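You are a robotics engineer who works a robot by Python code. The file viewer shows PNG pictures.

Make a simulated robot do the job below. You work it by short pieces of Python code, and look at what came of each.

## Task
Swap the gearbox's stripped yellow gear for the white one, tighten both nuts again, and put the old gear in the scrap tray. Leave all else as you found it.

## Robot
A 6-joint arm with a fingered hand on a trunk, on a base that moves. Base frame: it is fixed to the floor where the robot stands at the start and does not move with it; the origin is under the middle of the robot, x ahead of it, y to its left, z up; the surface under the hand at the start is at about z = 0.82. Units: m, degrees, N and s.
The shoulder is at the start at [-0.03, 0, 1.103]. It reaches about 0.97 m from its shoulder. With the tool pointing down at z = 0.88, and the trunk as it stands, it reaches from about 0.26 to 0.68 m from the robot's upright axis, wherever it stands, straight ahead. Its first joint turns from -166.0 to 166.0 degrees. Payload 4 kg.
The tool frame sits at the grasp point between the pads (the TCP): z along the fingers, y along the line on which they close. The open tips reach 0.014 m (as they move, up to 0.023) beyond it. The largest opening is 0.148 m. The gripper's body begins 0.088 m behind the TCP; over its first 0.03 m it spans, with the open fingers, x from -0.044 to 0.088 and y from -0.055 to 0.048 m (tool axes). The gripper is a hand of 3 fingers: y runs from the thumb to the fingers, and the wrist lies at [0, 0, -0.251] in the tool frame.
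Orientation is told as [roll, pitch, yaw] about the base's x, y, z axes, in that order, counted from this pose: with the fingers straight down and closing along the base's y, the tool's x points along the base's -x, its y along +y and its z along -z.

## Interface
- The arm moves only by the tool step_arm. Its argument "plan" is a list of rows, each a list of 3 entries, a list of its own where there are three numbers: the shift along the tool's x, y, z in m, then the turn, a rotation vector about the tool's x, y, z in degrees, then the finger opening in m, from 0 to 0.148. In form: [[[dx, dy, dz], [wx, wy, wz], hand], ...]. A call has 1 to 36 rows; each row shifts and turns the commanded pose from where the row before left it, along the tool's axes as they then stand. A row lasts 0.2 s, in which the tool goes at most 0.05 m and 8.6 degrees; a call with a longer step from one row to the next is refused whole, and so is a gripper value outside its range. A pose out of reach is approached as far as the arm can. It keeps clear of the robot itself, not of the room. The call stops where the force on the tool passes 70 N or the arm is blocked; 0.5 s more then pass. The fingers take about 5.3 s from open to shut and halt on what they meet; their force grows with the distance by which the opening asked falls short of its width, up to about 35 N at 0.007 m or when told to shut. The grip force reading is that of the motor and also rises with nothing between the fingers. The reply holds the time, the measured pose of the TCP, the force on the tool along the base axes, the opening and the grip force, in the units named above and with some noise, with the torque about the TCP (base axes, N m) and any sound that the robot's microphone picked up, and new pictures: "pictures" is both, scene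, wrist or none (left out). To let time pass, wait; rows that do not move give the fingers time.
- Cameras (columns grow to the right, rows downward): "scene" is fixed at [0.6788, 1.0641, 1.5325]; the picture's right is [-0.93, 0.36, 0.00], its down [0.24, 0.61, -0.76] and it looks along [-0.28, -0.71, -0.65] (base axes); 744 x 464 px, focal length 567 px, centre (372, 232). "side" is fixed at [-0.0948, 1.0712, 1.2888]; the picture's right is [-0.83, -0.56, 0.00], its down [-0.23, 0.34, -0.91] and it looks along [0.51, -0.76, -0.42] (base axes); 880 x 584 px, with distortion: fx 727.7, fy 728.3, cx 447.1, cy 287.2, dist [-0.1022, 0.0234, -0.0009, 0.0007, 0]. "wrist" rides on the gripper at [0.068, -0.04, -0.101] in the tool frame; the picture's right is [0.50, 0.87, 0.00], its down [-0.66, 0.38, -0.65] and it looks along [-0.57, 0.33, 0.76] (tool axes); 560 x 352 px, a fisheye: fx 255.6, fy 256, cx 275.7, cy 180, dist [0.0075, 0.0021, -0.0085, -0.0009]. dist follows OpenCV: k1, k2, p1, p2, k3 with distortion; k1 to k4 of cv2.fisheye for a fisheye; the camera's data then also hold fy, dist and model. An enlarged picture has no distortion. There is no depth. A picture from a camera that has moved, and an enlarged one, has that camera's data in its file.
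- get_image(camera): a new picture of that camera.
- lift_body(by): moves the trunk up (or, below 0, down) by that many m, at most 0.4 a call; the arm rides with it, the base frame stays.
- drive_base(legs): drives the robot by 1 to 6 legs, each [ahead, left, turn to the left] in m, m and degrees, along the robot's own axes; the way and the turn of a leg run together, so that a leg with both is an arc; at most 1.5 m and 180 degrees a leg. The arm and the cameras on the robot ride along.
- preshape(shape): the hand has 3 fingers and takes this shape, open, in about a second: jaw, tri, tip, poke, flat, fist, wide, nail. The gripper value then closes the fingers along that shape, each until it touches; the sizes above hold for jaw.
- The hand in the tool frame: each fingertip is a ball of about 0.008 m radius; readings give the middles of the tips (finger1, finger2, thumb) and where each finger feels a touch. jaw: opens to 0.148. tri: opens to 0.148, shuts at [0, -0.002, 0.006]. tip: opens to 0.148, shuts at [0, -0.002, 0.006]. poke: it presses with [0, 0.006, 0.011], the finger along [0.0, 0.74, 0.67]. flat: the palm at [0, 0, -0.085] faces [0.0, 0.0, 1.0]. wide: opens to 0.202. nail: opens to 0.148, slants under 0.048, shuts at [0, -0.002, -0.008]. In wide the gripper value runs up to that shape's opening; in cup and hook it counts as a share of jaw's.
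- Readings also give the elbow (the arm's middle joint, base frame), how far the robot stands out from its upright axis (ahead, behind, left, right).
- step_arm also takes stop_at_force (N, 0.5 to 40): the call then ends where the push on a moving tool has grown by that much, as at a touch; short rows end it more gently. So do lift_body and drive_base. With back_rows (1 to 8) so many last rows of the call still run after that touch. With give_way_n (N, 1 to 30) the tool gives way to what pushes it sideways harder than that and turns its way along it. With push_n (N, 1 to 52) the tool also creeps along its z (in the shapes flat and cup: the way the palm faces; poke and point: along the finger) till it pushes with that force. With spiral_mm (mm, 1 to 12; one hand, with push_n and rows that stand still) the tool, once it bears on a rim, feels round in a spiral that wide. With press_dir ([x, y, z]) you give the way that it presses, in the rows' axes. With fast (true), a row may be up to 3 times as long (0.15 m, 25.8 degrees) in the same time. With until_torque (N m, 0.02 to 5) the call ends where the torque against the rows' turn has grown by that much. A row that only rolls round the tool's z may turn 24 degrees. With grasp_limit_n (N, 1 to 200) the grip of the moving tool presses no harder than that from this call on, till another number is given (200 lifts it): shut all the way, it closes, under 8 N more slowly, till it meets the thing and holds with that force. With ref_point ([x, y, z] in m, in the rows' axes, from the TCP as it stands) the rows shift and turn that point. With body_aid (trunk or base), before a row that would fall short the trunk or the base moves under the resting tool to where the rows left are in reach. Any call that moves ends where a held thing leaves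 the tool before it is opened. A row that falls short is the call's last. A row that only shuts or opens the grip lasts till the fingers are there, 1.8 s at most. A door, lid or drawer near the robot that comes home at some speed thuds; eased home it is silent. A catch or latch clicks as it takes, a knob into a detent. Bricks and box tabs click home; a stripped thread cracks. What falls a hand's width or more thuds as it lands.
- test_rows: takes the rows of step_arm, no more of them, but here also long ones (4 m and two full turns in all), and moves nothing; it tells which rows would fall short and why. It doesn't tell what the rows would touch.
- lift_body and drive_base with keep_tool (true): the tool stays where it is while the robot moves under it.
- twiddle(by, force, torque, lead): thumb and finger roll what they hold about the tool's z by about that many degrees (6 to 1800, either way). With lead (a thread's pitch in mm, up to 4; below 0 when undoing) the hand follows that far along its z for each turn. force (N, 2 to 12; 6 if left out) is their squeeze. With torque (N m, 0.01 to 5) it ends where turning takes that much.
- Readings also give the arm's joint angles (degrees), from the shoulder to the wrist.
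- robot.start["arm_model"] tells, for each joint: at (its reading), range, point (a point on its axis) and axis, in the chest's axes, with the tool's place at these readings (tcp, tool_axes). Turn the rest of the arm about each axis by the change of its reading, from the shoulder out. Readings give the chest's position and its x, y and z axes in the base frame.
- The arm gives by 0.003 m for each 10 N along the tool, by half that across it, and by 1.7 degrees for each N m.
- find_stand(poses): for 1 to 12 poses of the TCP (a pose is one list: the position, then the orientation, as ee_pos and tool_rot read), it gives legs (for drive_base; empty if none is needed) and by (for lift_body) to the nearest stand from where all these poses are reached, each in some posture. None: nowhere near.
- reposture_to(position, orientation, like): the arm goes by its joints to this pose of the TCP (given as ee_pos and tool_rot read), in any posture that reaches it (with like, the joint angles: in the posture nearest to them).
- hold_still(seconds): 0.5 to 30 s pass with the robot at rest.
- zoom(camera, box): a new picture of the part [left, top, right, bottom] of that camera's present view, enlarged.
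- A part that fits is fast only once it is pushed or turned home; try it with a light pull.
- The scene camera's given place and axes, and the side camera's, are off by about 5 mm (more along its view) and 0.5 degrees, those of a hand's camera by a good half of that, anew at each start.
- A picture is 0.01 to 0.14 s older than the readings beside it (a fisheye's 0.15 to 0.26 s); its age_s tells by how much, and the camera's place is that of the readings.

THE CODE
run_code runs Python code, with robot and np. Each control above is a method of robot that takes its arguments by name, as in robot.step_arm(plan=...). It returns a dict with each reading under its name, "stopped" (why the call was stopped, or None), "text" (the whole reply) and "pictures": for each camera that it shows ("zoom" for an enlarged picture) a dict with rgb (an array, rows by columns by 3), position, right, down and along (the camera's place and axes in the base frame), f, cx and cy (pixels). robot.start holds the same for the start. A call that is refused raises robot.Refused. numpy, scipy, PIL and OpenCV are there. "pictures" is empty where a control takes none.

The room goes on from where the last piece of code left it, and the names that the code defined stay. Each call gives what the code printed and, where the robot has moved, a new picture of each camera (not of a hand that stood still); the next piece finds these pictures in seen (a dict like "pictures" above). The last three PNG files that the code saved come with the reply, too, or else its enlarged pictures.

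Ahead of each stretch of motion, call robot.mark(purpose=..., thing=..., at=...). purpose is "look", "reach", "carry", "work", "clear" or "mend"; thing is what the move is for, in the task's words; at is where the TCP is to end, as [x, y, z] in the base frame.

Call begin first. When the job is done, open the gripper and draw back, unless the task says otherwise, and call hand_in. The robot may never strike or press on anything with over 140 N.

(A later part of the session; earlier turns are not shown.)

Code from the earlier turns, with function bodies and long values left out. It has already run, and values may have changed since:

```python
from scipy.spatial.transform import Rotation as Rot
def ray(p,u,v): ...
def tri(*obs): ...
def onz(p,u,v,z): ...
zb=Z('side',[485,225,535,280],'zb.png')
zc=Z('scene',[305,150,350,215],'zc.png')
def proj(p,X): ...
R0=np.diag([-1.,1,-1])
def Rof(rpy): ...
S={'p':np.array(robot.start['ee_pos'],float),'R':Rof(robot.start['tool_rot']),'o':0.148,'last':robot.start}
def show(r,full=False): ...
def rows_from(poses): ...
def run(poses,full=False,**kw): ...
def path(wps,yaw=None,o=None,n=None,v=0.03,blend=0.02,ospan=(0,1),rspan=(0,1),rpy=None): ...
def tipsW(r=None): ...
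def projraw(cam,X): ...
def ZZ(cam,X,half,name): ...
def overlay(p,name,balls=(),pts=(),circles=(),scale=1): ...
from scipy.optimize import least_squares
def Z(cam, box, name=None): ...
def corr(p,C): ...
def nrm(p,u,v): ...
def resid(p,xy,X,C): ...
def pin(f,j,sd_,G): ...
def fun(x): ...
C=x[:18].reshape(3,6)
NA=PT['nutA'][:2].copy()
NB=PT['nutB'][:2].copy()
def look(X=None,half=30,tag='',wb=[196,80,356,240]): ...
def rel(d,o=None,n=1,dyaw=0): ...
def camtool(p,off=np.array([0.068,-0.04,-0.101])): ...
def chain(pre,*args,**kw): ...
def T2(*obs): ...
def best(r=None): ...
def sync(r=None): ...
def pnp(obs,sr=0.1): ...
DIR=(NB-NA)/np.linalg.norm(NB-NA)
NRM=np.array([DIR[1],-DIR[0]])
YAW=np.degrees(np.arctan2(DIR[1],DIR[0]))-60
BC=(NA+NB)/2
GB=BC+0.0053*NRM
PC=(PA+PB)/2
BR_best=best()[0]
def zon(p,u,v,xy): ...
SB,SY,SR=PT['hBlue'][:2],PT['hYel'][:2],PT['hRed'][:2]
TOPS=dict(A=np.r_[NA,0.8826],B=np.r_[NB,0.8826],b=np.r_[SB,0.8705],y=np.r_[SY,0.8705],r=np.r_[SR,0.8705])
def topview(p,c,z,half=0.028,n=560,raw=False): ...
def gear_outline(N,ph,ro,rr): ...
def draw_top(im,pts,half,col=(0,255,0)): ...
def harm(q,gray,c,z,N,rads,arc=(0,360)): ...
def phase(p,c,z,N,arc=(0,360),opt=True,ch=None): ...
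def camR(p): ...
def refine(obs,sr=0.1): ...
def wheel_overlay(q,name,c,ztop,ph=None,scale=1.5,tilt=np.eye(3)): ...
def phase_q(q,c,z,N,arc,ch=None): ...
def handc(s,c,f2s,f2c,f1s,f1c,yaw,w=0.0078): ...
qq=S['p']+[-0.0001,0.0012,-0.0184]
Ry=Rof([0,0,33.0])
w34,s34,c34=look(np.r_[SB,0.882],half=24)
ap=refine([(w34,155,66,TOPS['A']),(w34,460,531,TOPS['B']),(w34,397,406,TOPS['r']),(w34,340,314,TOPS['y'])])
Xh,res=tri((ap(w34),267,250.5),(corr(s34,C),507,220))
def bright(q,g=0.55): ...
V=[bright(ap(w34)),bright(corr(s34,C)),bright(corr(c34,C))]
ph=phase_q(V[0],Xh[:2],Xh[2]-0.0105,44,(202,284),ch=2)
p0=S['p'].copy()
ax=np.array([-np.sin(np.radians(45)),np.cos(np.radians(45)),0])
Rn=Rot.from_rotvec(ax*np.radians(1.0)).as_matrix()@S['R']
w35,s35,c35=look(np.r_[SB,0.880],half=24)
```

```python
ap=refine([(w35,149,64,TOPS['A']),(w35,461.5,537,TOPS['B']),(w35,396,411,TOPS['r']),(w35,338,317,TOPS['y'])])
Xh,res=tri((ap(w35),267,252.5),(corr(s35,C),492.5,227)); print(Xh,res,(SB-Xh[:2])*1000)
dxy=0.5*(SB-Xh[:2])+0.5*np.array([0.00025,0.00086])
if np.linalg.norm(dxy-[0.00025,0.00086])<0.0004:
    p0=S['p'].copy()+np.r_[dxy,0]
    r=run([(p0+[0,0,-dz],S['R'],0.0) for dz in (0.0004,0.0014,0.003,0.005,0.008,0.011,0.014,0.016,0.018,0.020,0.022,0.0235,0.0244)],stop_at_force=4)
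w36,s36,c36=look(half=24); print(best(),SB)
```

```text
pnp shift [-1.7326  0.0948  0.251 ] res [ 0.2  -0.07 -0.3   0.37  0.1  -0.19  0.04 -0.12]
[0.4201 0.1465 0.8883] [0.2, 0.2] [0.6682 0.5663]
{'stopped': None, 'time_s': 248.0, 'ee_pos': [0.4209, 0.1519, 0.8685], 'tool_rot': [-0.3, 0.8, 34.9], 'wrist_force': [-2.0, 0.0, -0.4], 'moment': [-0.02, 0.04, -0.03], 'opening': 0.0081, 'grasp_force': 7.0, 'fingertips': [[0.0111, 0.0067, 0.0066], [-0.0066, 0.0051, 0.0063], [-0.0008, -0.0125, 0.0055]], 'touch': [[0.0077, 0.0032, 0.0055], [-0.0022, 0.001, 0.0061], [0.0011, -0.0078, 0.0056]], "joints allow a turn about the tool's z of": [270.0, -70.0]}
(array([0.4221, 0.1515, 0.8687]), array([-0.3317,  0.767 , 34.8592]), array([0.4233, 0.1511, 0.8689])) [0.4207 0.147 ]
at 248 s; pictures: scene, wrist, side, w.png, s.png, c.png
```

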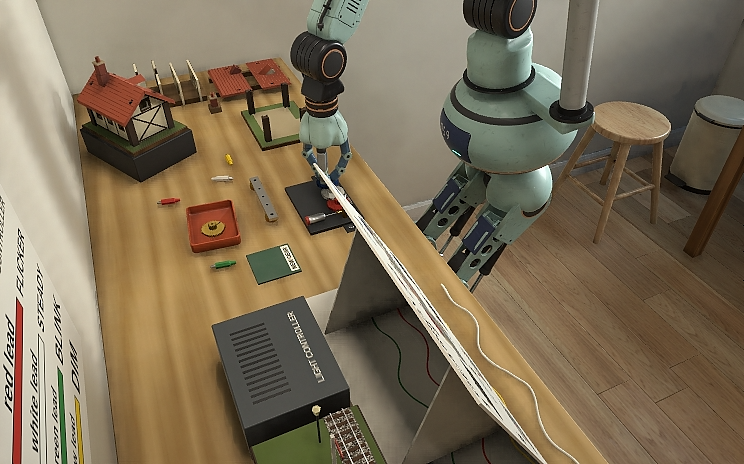

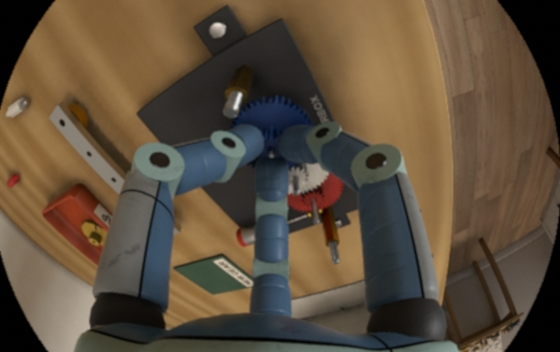

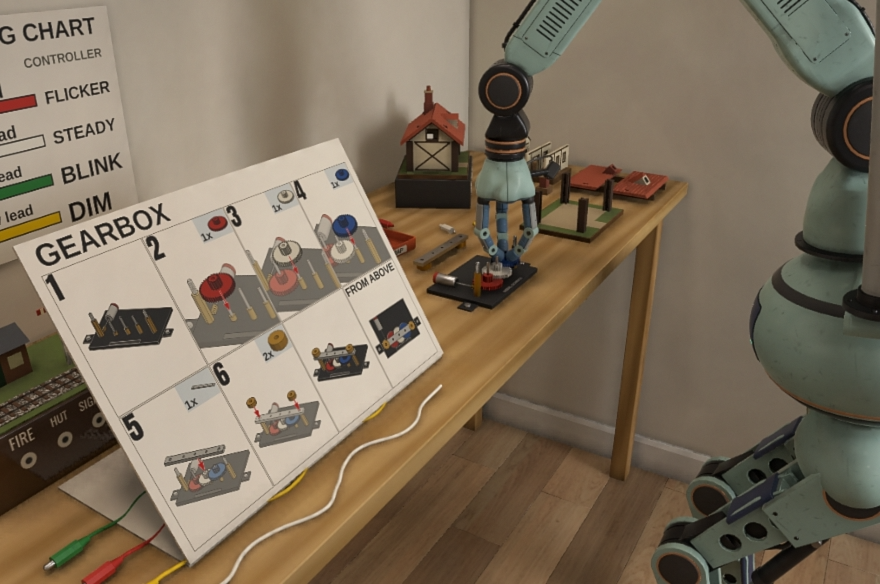

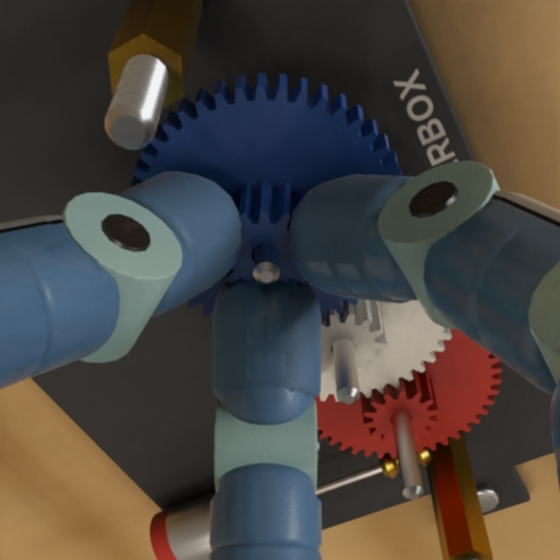

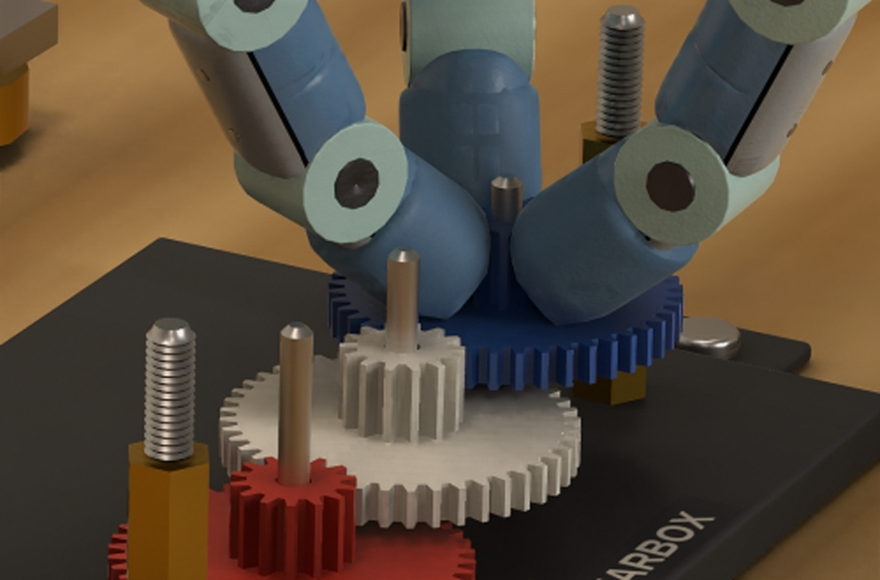

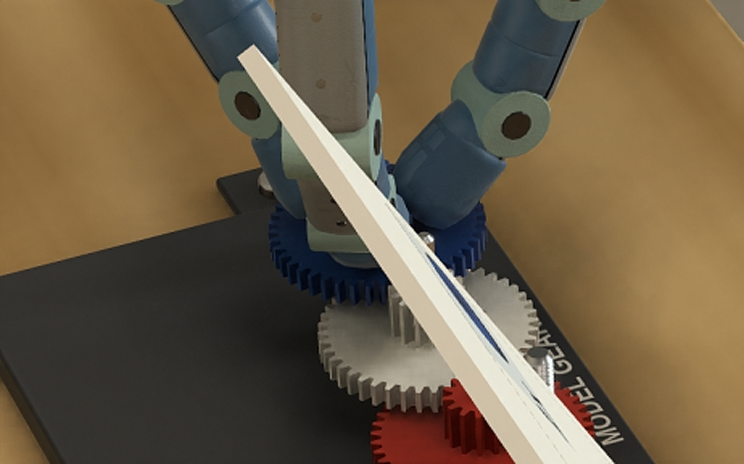

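```python
print('blue top',zon(s36,506,219,SB))
robot.mark(purpose='clear',thing='blue gear',at=list(S['p']))
r=run(rel([0,0,0],o=0.028,n=2))
sB=ZZ('side',[*PC,0.838],24,'s.png'); cB=ZZ('scene',[*PC,0.838],28,'c.png')
```

```text
blue top (np.float64(0.8643), -0.13)
{'stopped': None, 'time_s': 249.2, 'ee_pos': [0.4211, 0.1519, 0.868], 'tool_rot': [-0.3, 0.8, 34.9], 'wrist_force': [0.1, -0.1, 0.0], 'mean force': [-0.09, 0.19, 0.28], 'moment': [-0.01, 0.04, -0.01], 'opening': 0.0292, 'grasp_force': 0.1, 'fingertips': [[0.02, 0.0113, 0.0055], [-0.0204, 0.0107, 0.0062], [0.0004, -0.0225, 0.0057]], "joints allow a turn about the tool's z of": [270.0, -70.0]}
at 249 s; pictures: scene, wrist, side, s.png, c.png
```

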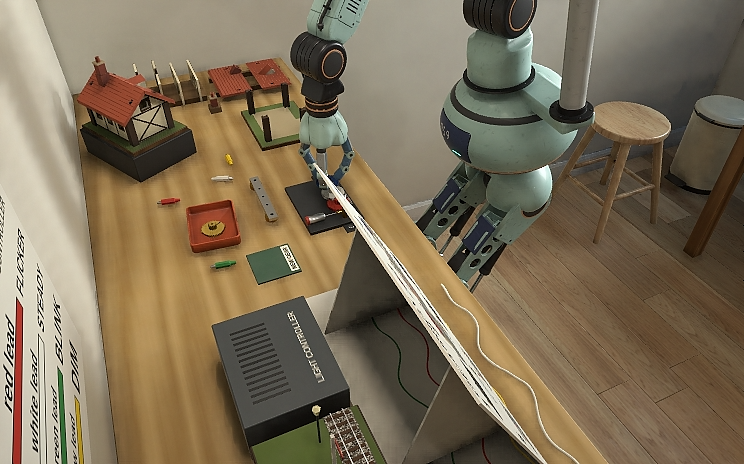

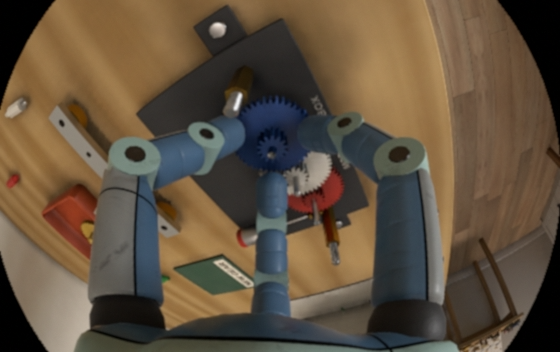

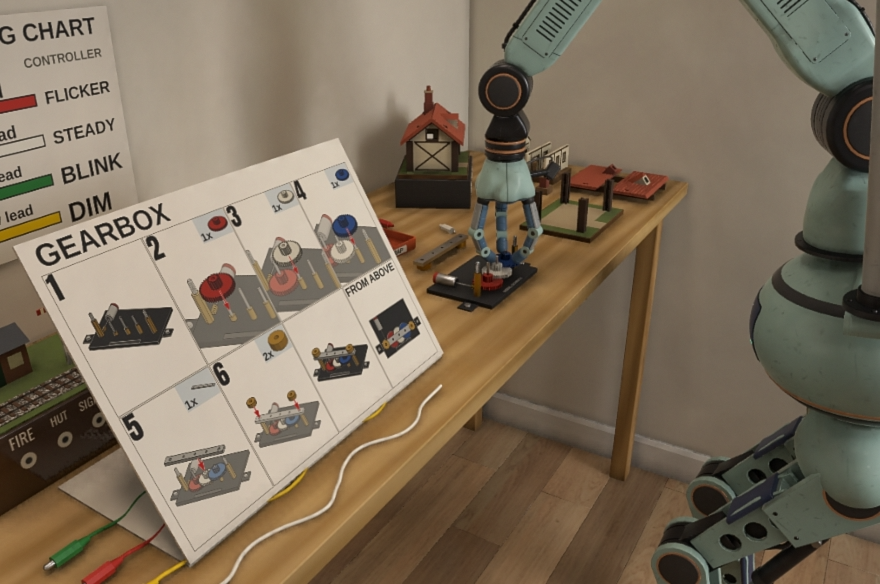

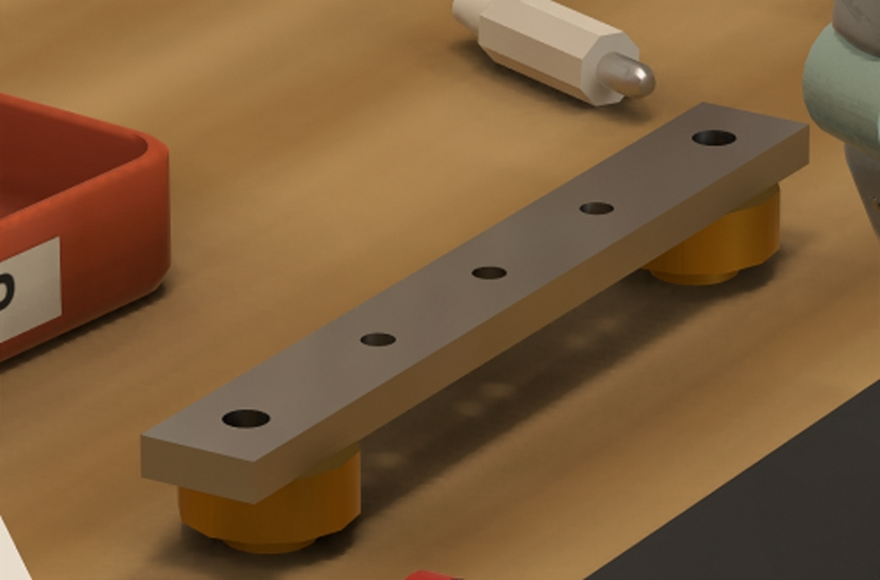

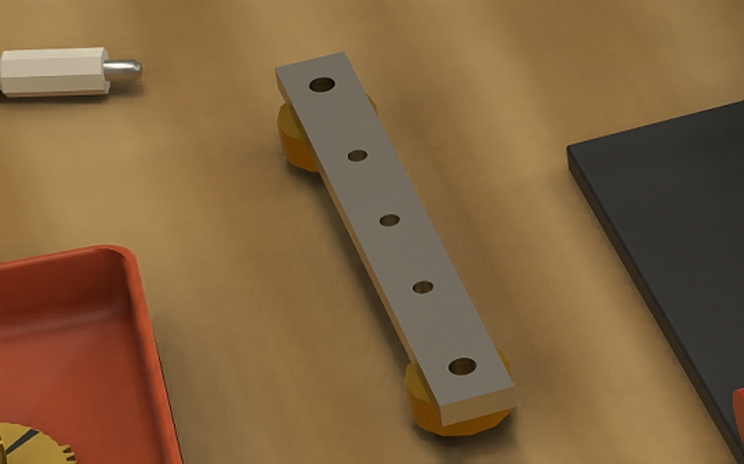

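```python
HB=np.array([T2((sB,*a),(cB,*b))[0] for a,b in (((714,138),(322,85)),((596.5,208),(357.5,155.5)),((489,272.5),(389.5,220)),((378,339.5),(423,287)),((246,418.5),(462,366.5)))]); print(HB)
bd=HB[4,:2]-HB[0,:2]; byaw=np.degrees(np.arctan2(bd[1],bd[0]))-60; print(byaw,np.linalg.norm(bd))
GP=np.r_[HB[2,:2]+0.0053*NRM,HB[2,2]+0.0022]; print(GP,BR_best)
sync(); p0=S['p'].copy()
robot.mark(purpose='reach',thing='gearbox bridge',at=list(GP))
r=run(path([[*p0[:2],0.925],[*GP[:2],0.915],GP+[0,0,0.017]],yaw=byaw,o=0.046,n=13,blend=0.03,ospan=(0.3,1),rspan=(0.3,1)))
w37,s37,c37=look(half=40,wb=[160,30,390,260]); print(best(),GP)
g1=ZZ('side',[*BC,0.858],24,'g1.png')
```

```text
[[0.5557 0.0692 0.839 ]
 [0.554  0.1024 0.8392]
 [0.5526 0.1314 0.8392]
 [0.5511 0.1605 0.8392]
 [0.5495 0.1936 0.8391]]
32.82825470184116 0.12448502342657052
[0.5579 0.1318 0.8414] [0.5574 0.1323 0.8412]
{'stopped': None, 'time_s': 252.2, 'ee_pos': [0.558, 0.1323, 0.8572], 'tool_rot': [0.1, 0.3, 33.0], 'wrist_force': [-0.6, -0.6, 0.1], 'moment': [0.02, 0.01, 0.0], 'opening': 0.0454, 'grasp_force': 0.0, 'fingertips': [[0.0274, 0.015, 0.0056], [-0.027, 0.0145, 0.0061], [0.0002, -0.0306, 0.0054]], "joints allow a turn about the tool's z of": [280.0, -60.0]}
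(array([0.5585, 0.132 , 0.8576]), array([ 0.1183,  0.313 , 32.9883]), array([0.559 , 0.1318, 0.858 ])) [0.5579 0.1318 0.8414]
at 252 s; pictures: scene, wrist, side, s.png, c.png, g1.png
```

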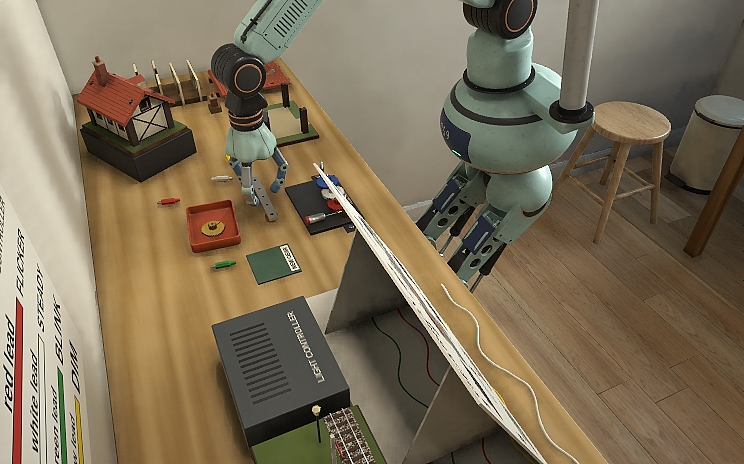

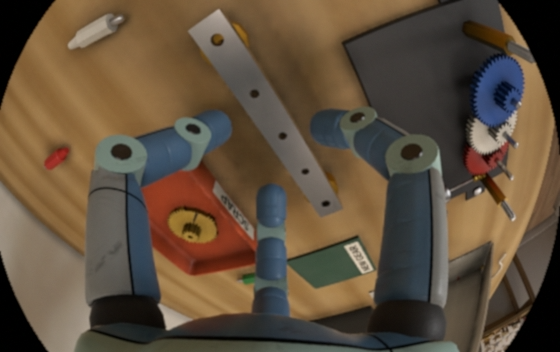

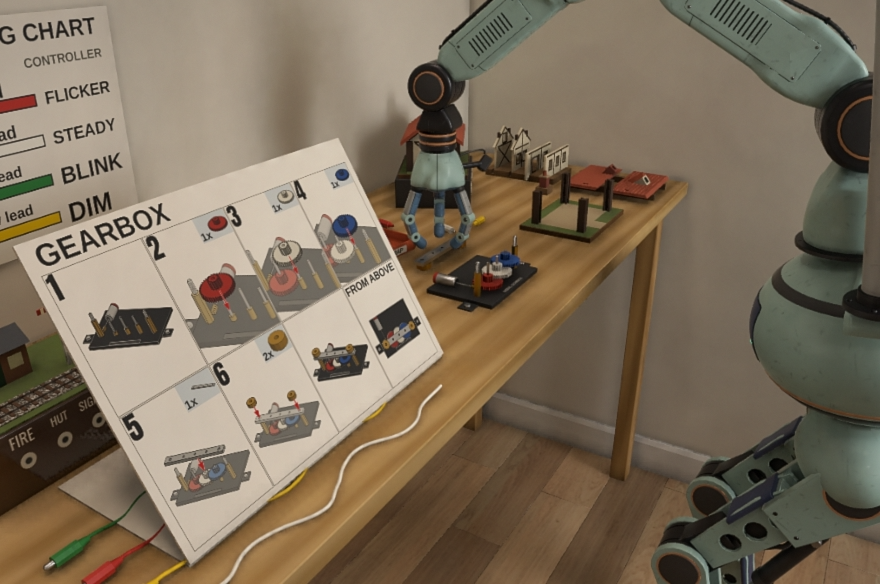

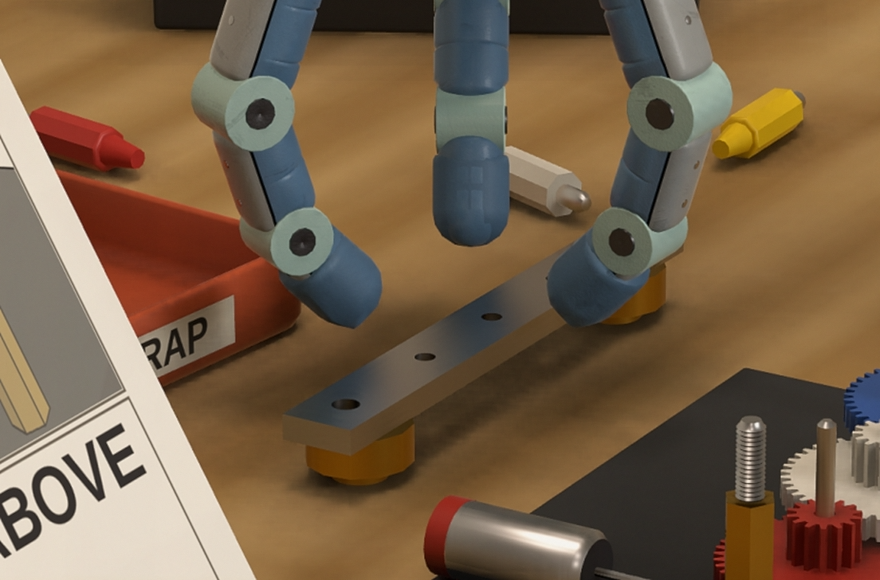

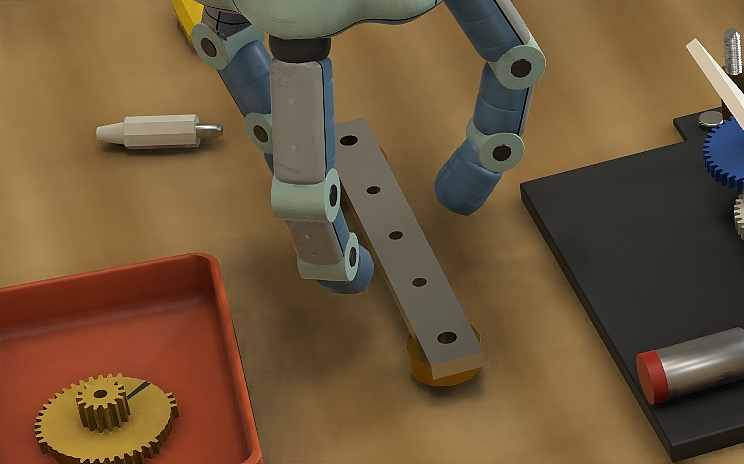

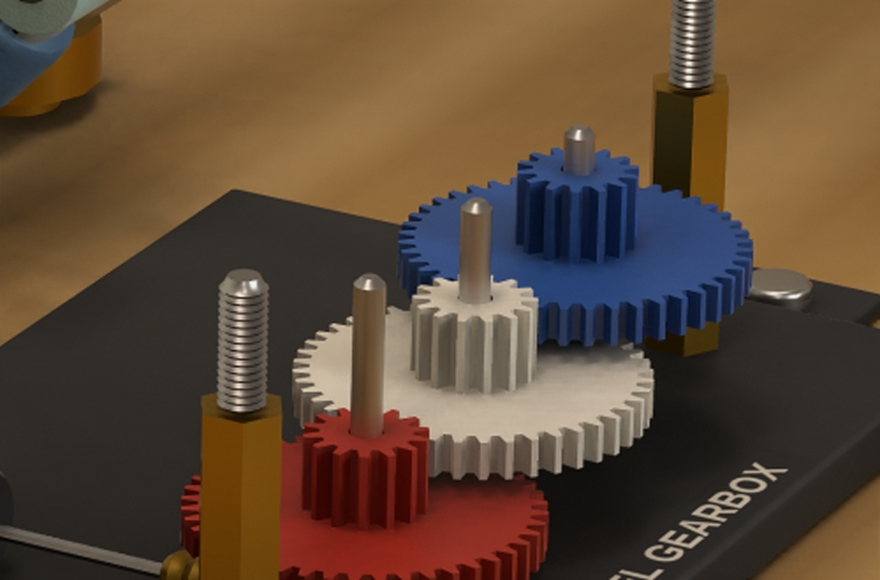

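```python
hc=0.5*(handc(s37,c37,(303,241),(353,257),(622,241),(502,153),33.0)+handc(s37,c37,(260,114),(333,196),(660,114),(521,68),33.0,0.0094)-[0,0,0.0318])+[0.0003,0.0005,0.0011]; print(hc)
d=GP-0.5*(hc+best()[0]); print(d); q=S['p']+d
r=run([(q+[0,0,dz],S['R'],o) for dz,o in ((0.013,0.046),(0.007,0.046),(0.002,0.038),(0,0.038))])
r=run(rel([0,0,0],o=0.024,n=3),grasp_limit_n=6)
w38,s38,c38=look(half=35,wb=[160,30,390,260]); print(best())
```

```text
[0.5604 0.1313 0.8575]
[-0.0016  0.0001 -0.0162]
{'stopped': None, 'time_s': 253.4, 'ee_pos': [0.5564, 0.1321, 0.8418], 'tool_rot': [0.1, 0.2, 33.0], 'wrist_force': [0.4, -0.8, -0.6], 'moment': [0.0, 0.02, 0.02], 'opening': 0.0368, 'grasp_force': 0.1, 'fingertips': [[0.0222, 0.0125, 0.0053], [-0.0221, 0.0131, 0.0057], [-0.0006, -0.0261, 0.0066]], "joints allow a turn about the tool's z of": [280.0, -60.0]}
{'stopped': None, 'time_s': 254.5, 'ee_pos': [0.5564, 0.1321, 0.8418], 'tool_rot': [0.1, 0.2, 33.0], 'wrist_force': [0.7, 0.4, 0.7], 'mean force': [0.08, 0.04, 0.06], 'moment': [0.01, -0.02, -0.01], 'opening': 0.0266, 'grasp_force': 4.9, 'fingertips': [[0.0184, 0.0101, 0.0052], [-0.0156, 0.0079, 0.0051], [-0.0003, -0.0194, 0.0052]], 'touch': [[0.0132, 0.0072, 0.0049], [-0.0105, 0.0103, 0.0057], [0.0065, -0.0156, 0.0056]], "joints allow a turn about the tool's z of": [280.0, -60.0]}
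(array([0.5571, 0.1315, 0.8414]), array([ 0.0608,  0.1705, 32.9887]), array([0.5577, 0.131 , 0.841 ]))
at 255 s; pictures: scene, wrist, side, w.png, s.png, c.png
```

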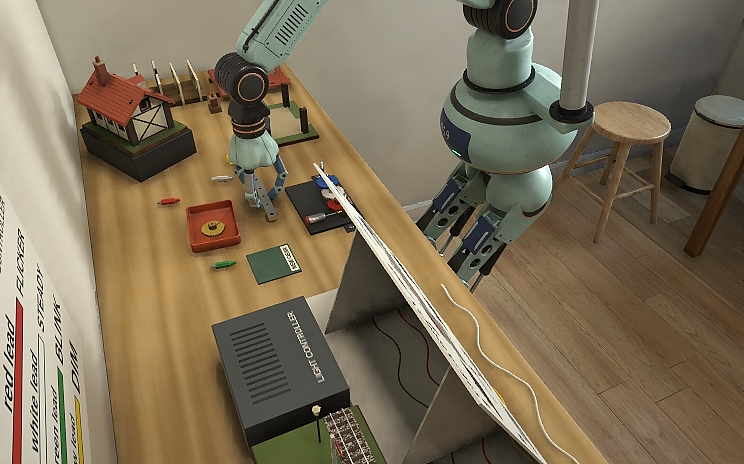

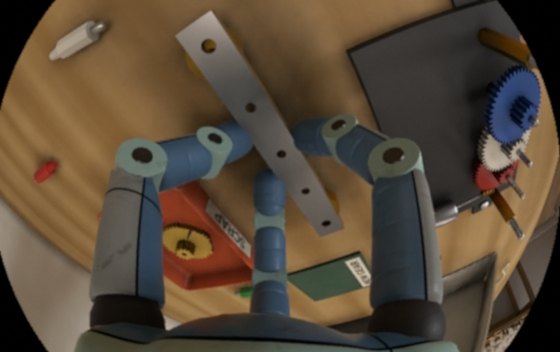

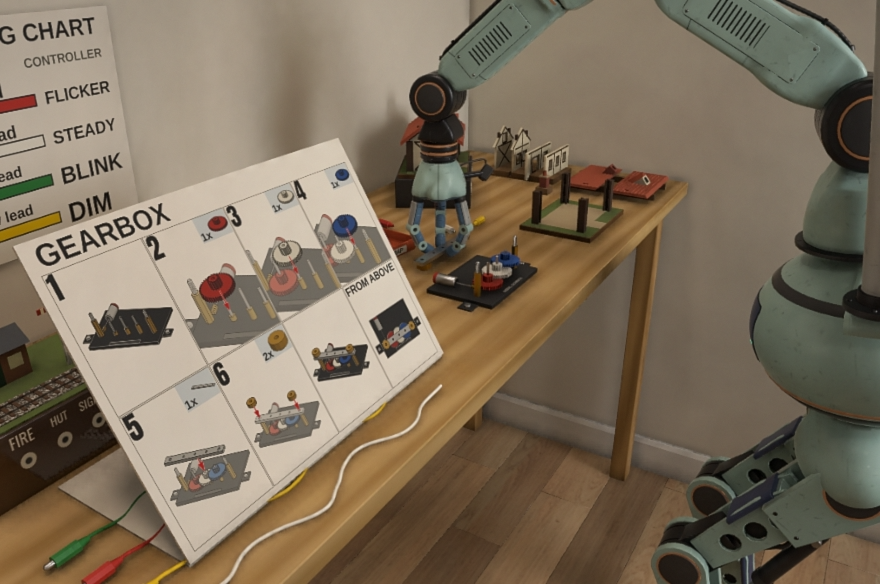

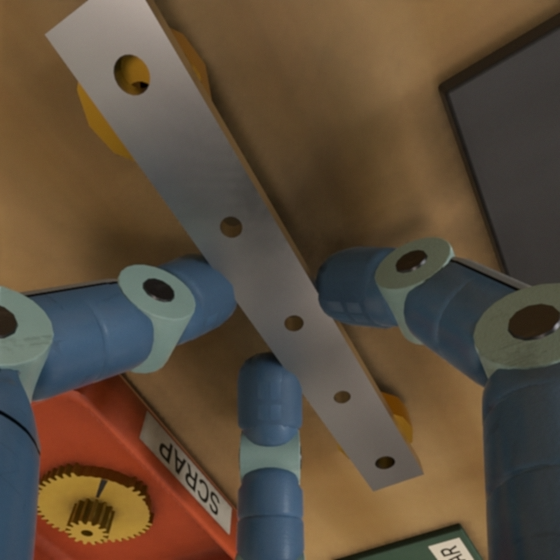

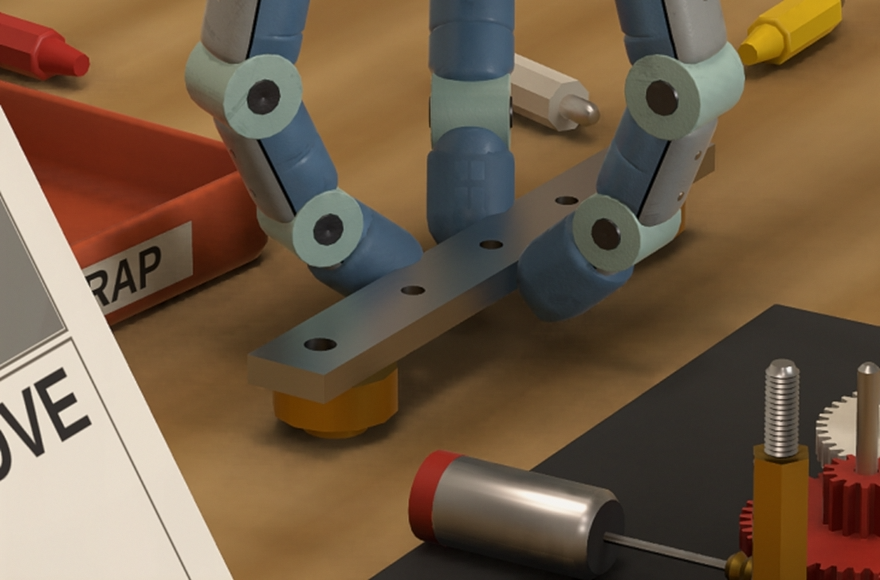

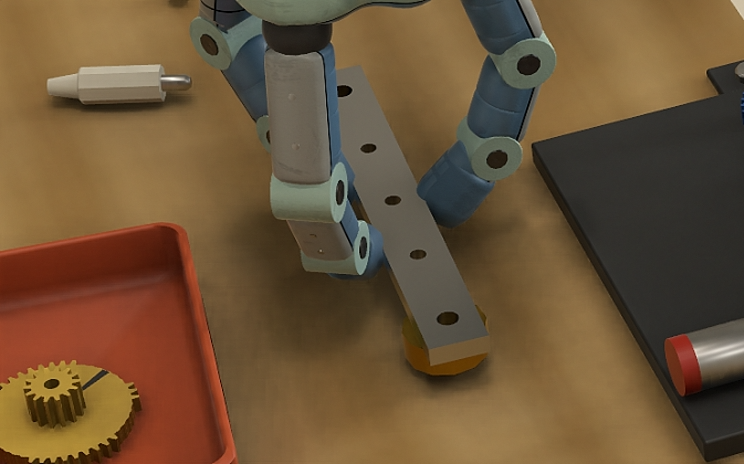

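```python
H=np.array([T2((s38,*a),(c38,*b))[0] for a,b in (((566,200.5),(368,148)),((491,244),(392.5,200.5)),((413,290),(418,254.5)),((320,344),(448,318.5)))]); print(H)
bd=H[3,:2]-H[0,:2]; byaw=np.degrees(np.arctan2(bd[1],bd[0]))-60; print(byaw)
p0=S['p'].copy(); q=p0+np.r_[BC,0.8926]-H[1]
Rn=Rot.from_euler('z',YAW-byaw,degrees=True).as_matrix()@S['R']; e=Rot.from_matrix(Rn@R0).as_euler('xyz',degrees=True)
robot.mark(purpose='carry',thing='gearbox bridge',at=[*GB,0.874])
r=run(path([[*p0[:2],0.925],[*q[:2],0.93],q],rpy=e,n=14,blend=0.03,rspan=(0.2,1)))
w39,s39,c39=look(np.r_[BC,0.885],half=30,wb=[160,30,390,260]); print(best())
```

```text
[[0.5525 0.1022 0.8397]
 [0.5515 0.1313 0.8397]
 [0.5504 0.1604 0.8396]
 [0.5493 0.1937 0.8396]]
32.015405919750634
{'stopped': None, 'time_s': 257.8, 'ee_pos': [0.4223, 0.1763, 0.8941], 'tool_rot': [0.2, 0.1, 34.4], 'wrist_force': [-0.3, 0.3, -0.4], 'moment': [0.0, 0.0, 0.0], 'opening': 0.0255, 'grasp_force': 5.5, 'fingertips': [[0.0194, 0.0111, 0.0065], [-0.0146, 0.0092, 0.0056], [0.0008, -0.017, 0.0043]], 'touch': [[0.0143, 0.0074, 0.0063], [-0.0082, 0.0121, 0.0053], [0.0058, -0.0135, 0.0042]], "joints allow a turn about the tool's z of": [270.0, -70.0]}
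(array([0.4233, 0.1751, 0.8938]), array([ 0.1452,  0.0582, 34.3732]), array([0.4243, 0.1738, 0.8934]))
at 258 s; pictures: scene, wrist, side, w.png, s.png, c.png
```

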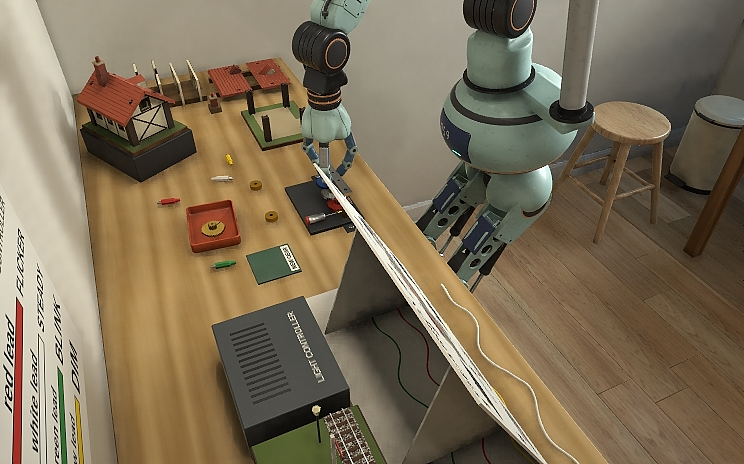

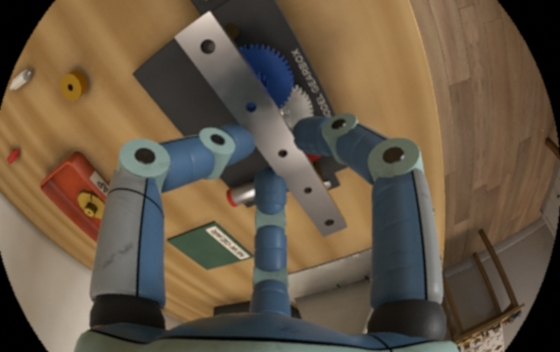

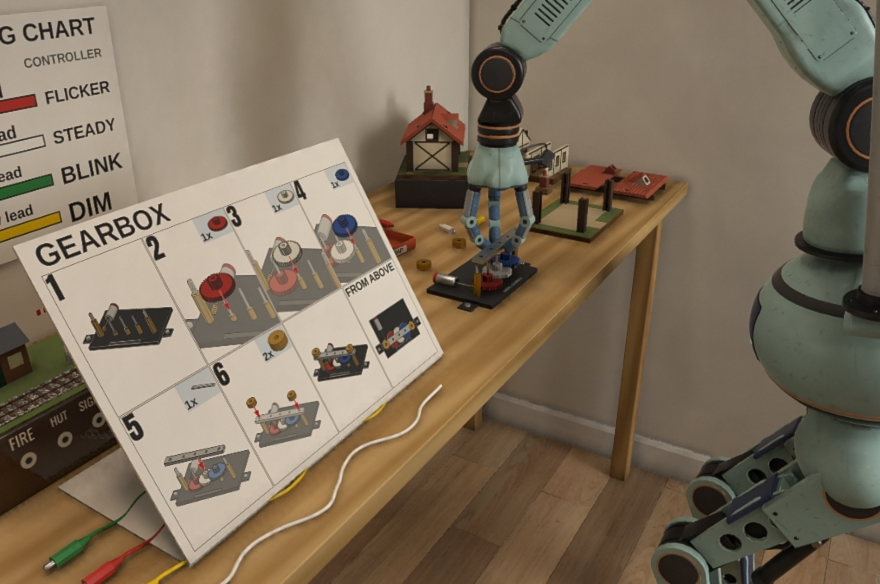

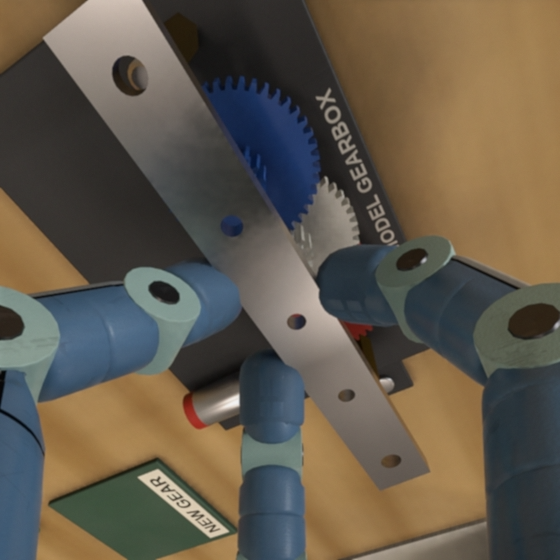

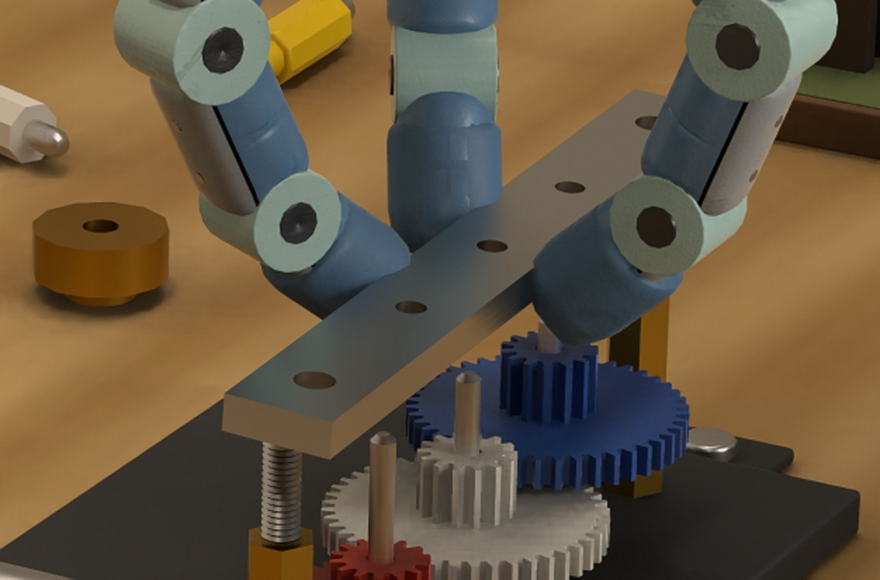

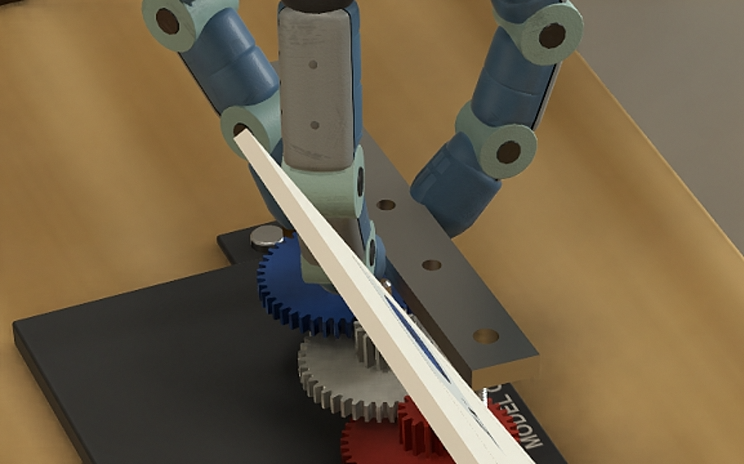

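```python
BM=dict(A=[-0.0624,0],b=[-0.0291,0],y=[0,0],r=[0.0291,0],B=[0.0624,0])
def fitbridge(obs):
    def pose(x): return np.r_[BC,0.88]+x[:3], Rot.from_rotvec(x[3:6]).as_matrix()
    def f(x):
        t,R=pose(x); out=[]
        for p,k,u,v in obs:
            s_,w=BM[k] if k in BM else (0.0724+x[6],0.009*(1 if k=='+' else -1))
            out+=list(resid(p,nrm(p,u,v),t+R@np.r_[DIR*s_+NRM*w,0],C))
        return np.r_[out,x[3:6]*0.5,x[6]*100]
    s=least_squares(f,np.zeros(7),x_scale=1e-3); t,R=pose(s.x)
    print('centre off mm',(t[:2]-BC)*1000,'z',round(t[2],4),'rot deg',np.degrees(s.x[3:6]),'rms',round(np.sqrt(np.mean(s.fun**2)),2))
    for k,N_ in (('A',NA),('B',NB)): print(k,((t+R@np.r_[DIR*BM[k][0],-0.006])-np.r_[N_,0.8826])*1000)
    return t,R
t,R=fitbridge([(s39,'b',570,187),(s39,'y',492,246),(s39,'r',411,307.5),(s39,'B',314.5,380),(s39,'+',224.5,395),(s39,'-',332,421),(c39,'y',386,205),(c39,'r',431.5,265),(c39,'B',485.5,337),(c39,'+',473,372),(c39,'-',539,354)])
print('original seat'); _=fitbridge([(zb,'b',393,252),(zb,'y',303.5,315.5),(zb,'r',210,382),(zc,'b',369,173),(zc,'y',407,227)])
```

```text
centre off mm [-2.3839 -1.7489] z 0.8921 rot deg [-0.3424 -1.6323  1.4907] rms 0.08
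A [-0.6064 -1.5676  3.9972]
B [-3.8186 -1.9974  2.9877]
original seat
centre off mm [0.0007 0.4223] z 0.8716 rot deg [ 0.1009  0.0063 -0.0583] rms 0.04
A [ -0.0691   0.5211 -17.0712]
B [  0.0692   0.3446 -16.8509]
at 258 s; pictures: none, as the robot has not moved
```

```python
def align(t,R,tgt):
    tcp=best()[0]; dR=R.T
    return S['p']+(tgt-(tcp+dR@(t-tcp))), dR@S['R']
q,Rn=align(t,R,np.r_[BC+[0,0.0001],0.8902])
r=run(path([q],rpy=Rot.from_matrix(Rn@R0).as_euler('xyz',degrees=True),n=3))
w40,s40,c40=look(np.r_[BC,0.885],half=30,wb=[160,30,390,260]); print(best())
```

```text
{'stopped': None, 'time_s': 258.9, 'ee_pos': [0.4258, 0.1768, 0.8918], 'tool_rot': [1.3, 1.3, 33.1], 'wrist_force': [-0.3, -0.8, -0.7], 'moment': [-0.02, -0.01, -0.02], 'opening': 0.0245, 'grasp_force': 3.4, 'fingertips': [[0.0194, 0.0111, 0.0065], [-0.0144, 0.0072, 0.0043], [0.0001, -0.0168, 0.0052]], 'touch': [[0.0144, 0.0079, 0.0062], [-0.009, 0.0098, 0.0043], [0.0058, -0.0135, 0.005]], "joints allow a turn about the tool's z of": [270.0, -70.0]}
(array([0.4267, 0.1767, 0.8917]), array([ 1.346 ,  1.3407, 33.0684]), array([0.4275, 0.1765, 0.8917]))
at 259 s; pictures: scene, wrist, side, w.png, s.png, c.png
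```

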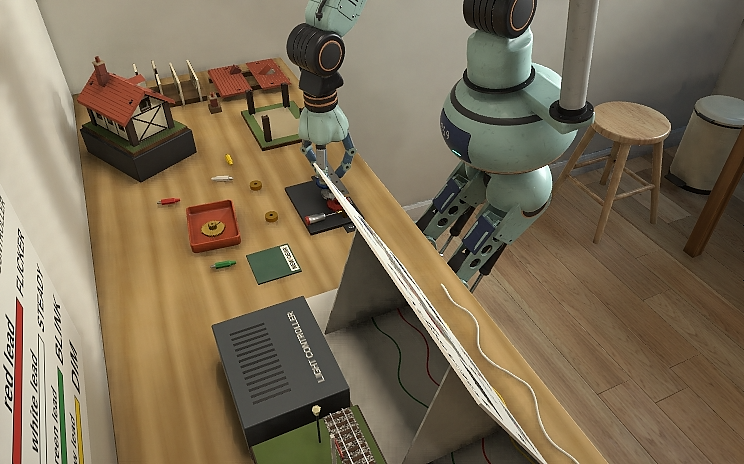

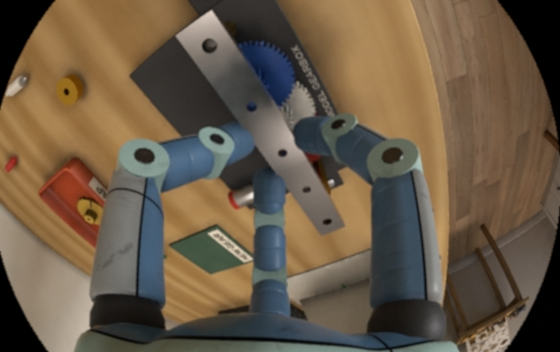

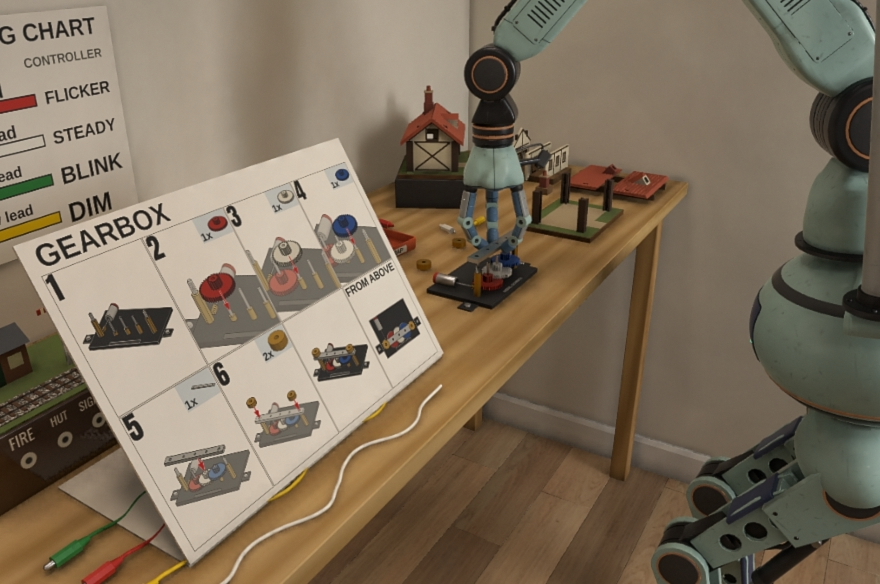

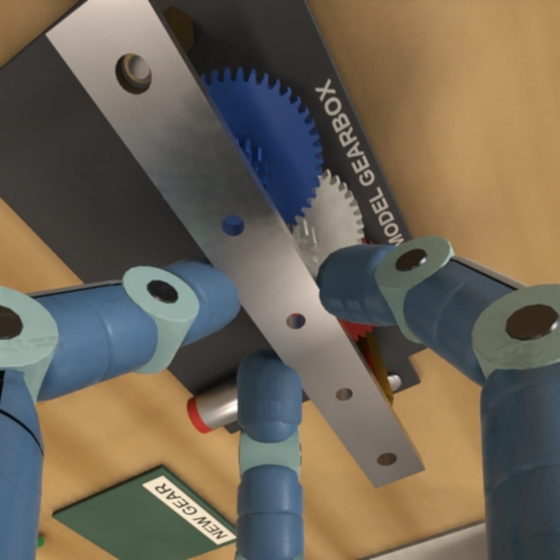

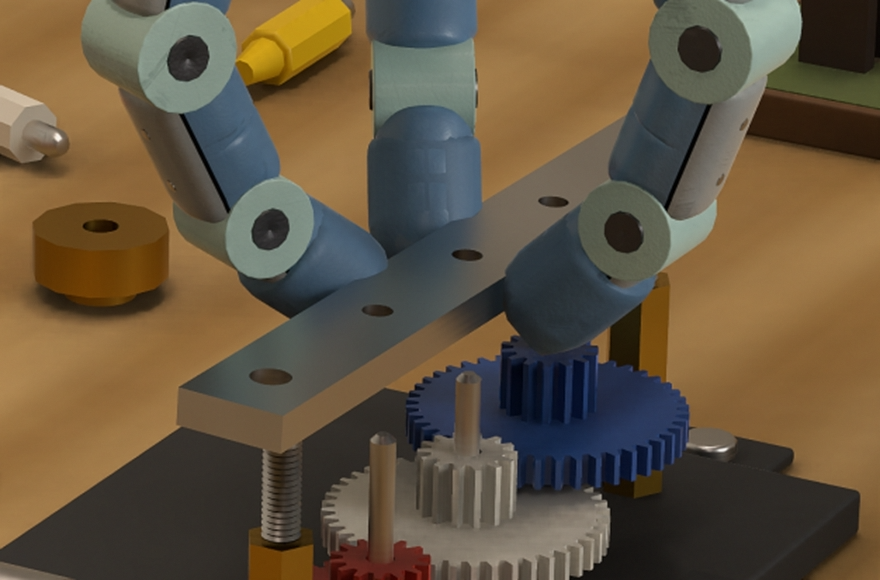

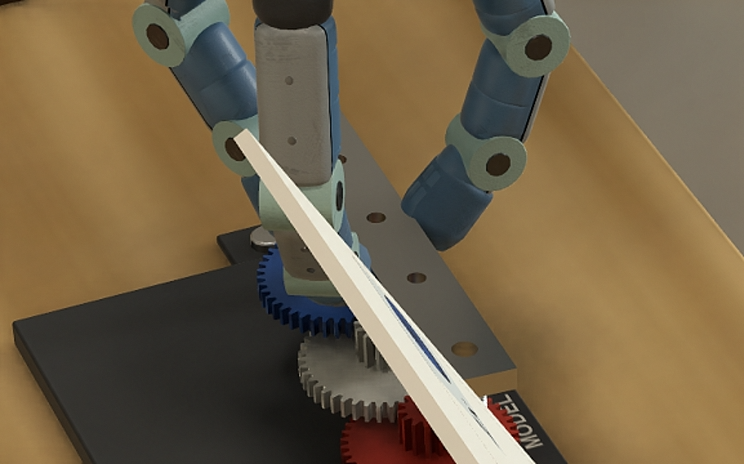

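```python
t,R=fitbridge([(s40,'b',553,202),(s40,'y',467,255),(s40,'r',377.5,310.5),(s40,'B',270.5,376.5),(s40,'+',178.5,388),(s40,'-',282,416),(c40,'y',376,217.5),(c40,'r',416.5,278),(c40,'B',464.5,349),(c40,'-',517,367)])
print(seen['wrist']['age_s'])
```

```text
centre off mm [0.9351 0.4284] z 0.8905 rot deg [ 0.9566 -1.7871 -1.3429] rms 0.08
A [-0.3283  0.5527  0.9239]
B [2.5751 0.5    2.8092]
0.222
at 259 s; pictures: none, as the robot has not moved
```

```python
Rr=Rot.from_rotvec(np.radians([0.85,0,-1.34])).as_matrix()
q,Rn=align(t,Rr,np.r_[BC+[-0.0001,0.0001],0.8896])
r=run(path([q],rpy=Rot.from_matrix(Rn@R0).as_euler('xyz',degrees=True),n=2))
w41,s41,c41=look(np.r_[BC,0.885],half=30,wb=[160,30,390,260]); print(best())
```

```text
{'stopped': None, 'time_s': 259.9, 'ee_pos': [0.425, 0.178, 0.8923], 'tool_rot': [0.6, 1.8, 34.3], 'wrist_force': [0.2, -0.8, -0.3], 'moment': [0.01, 0.0, 0.0], 'opening': 0.0239, 'grasp_force': 4.6, 'fingertips': [[0.0193, 0.0101, 0.0058], [-0.0137, 0.0057, 0.004], [0.0001, -0.0168, 0.0052]], 'touch': [[0.0139, 0.0077, 0.0058], [-0.0091, 0.0092, 0.0033], [0.0053, -0.0136, 0.0053]], "joints allow a turn about the tool's z of": [270.0, -70.0]}
(array([0.4256, 0.1778, 0.8924]), array([ 0.6229,  1.7796, 34.3039]), array([0.4261, 0.1775, 0.8925]))
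at 260 s; pictures: scene, wrist, side, w.png, s.png, c.png
```

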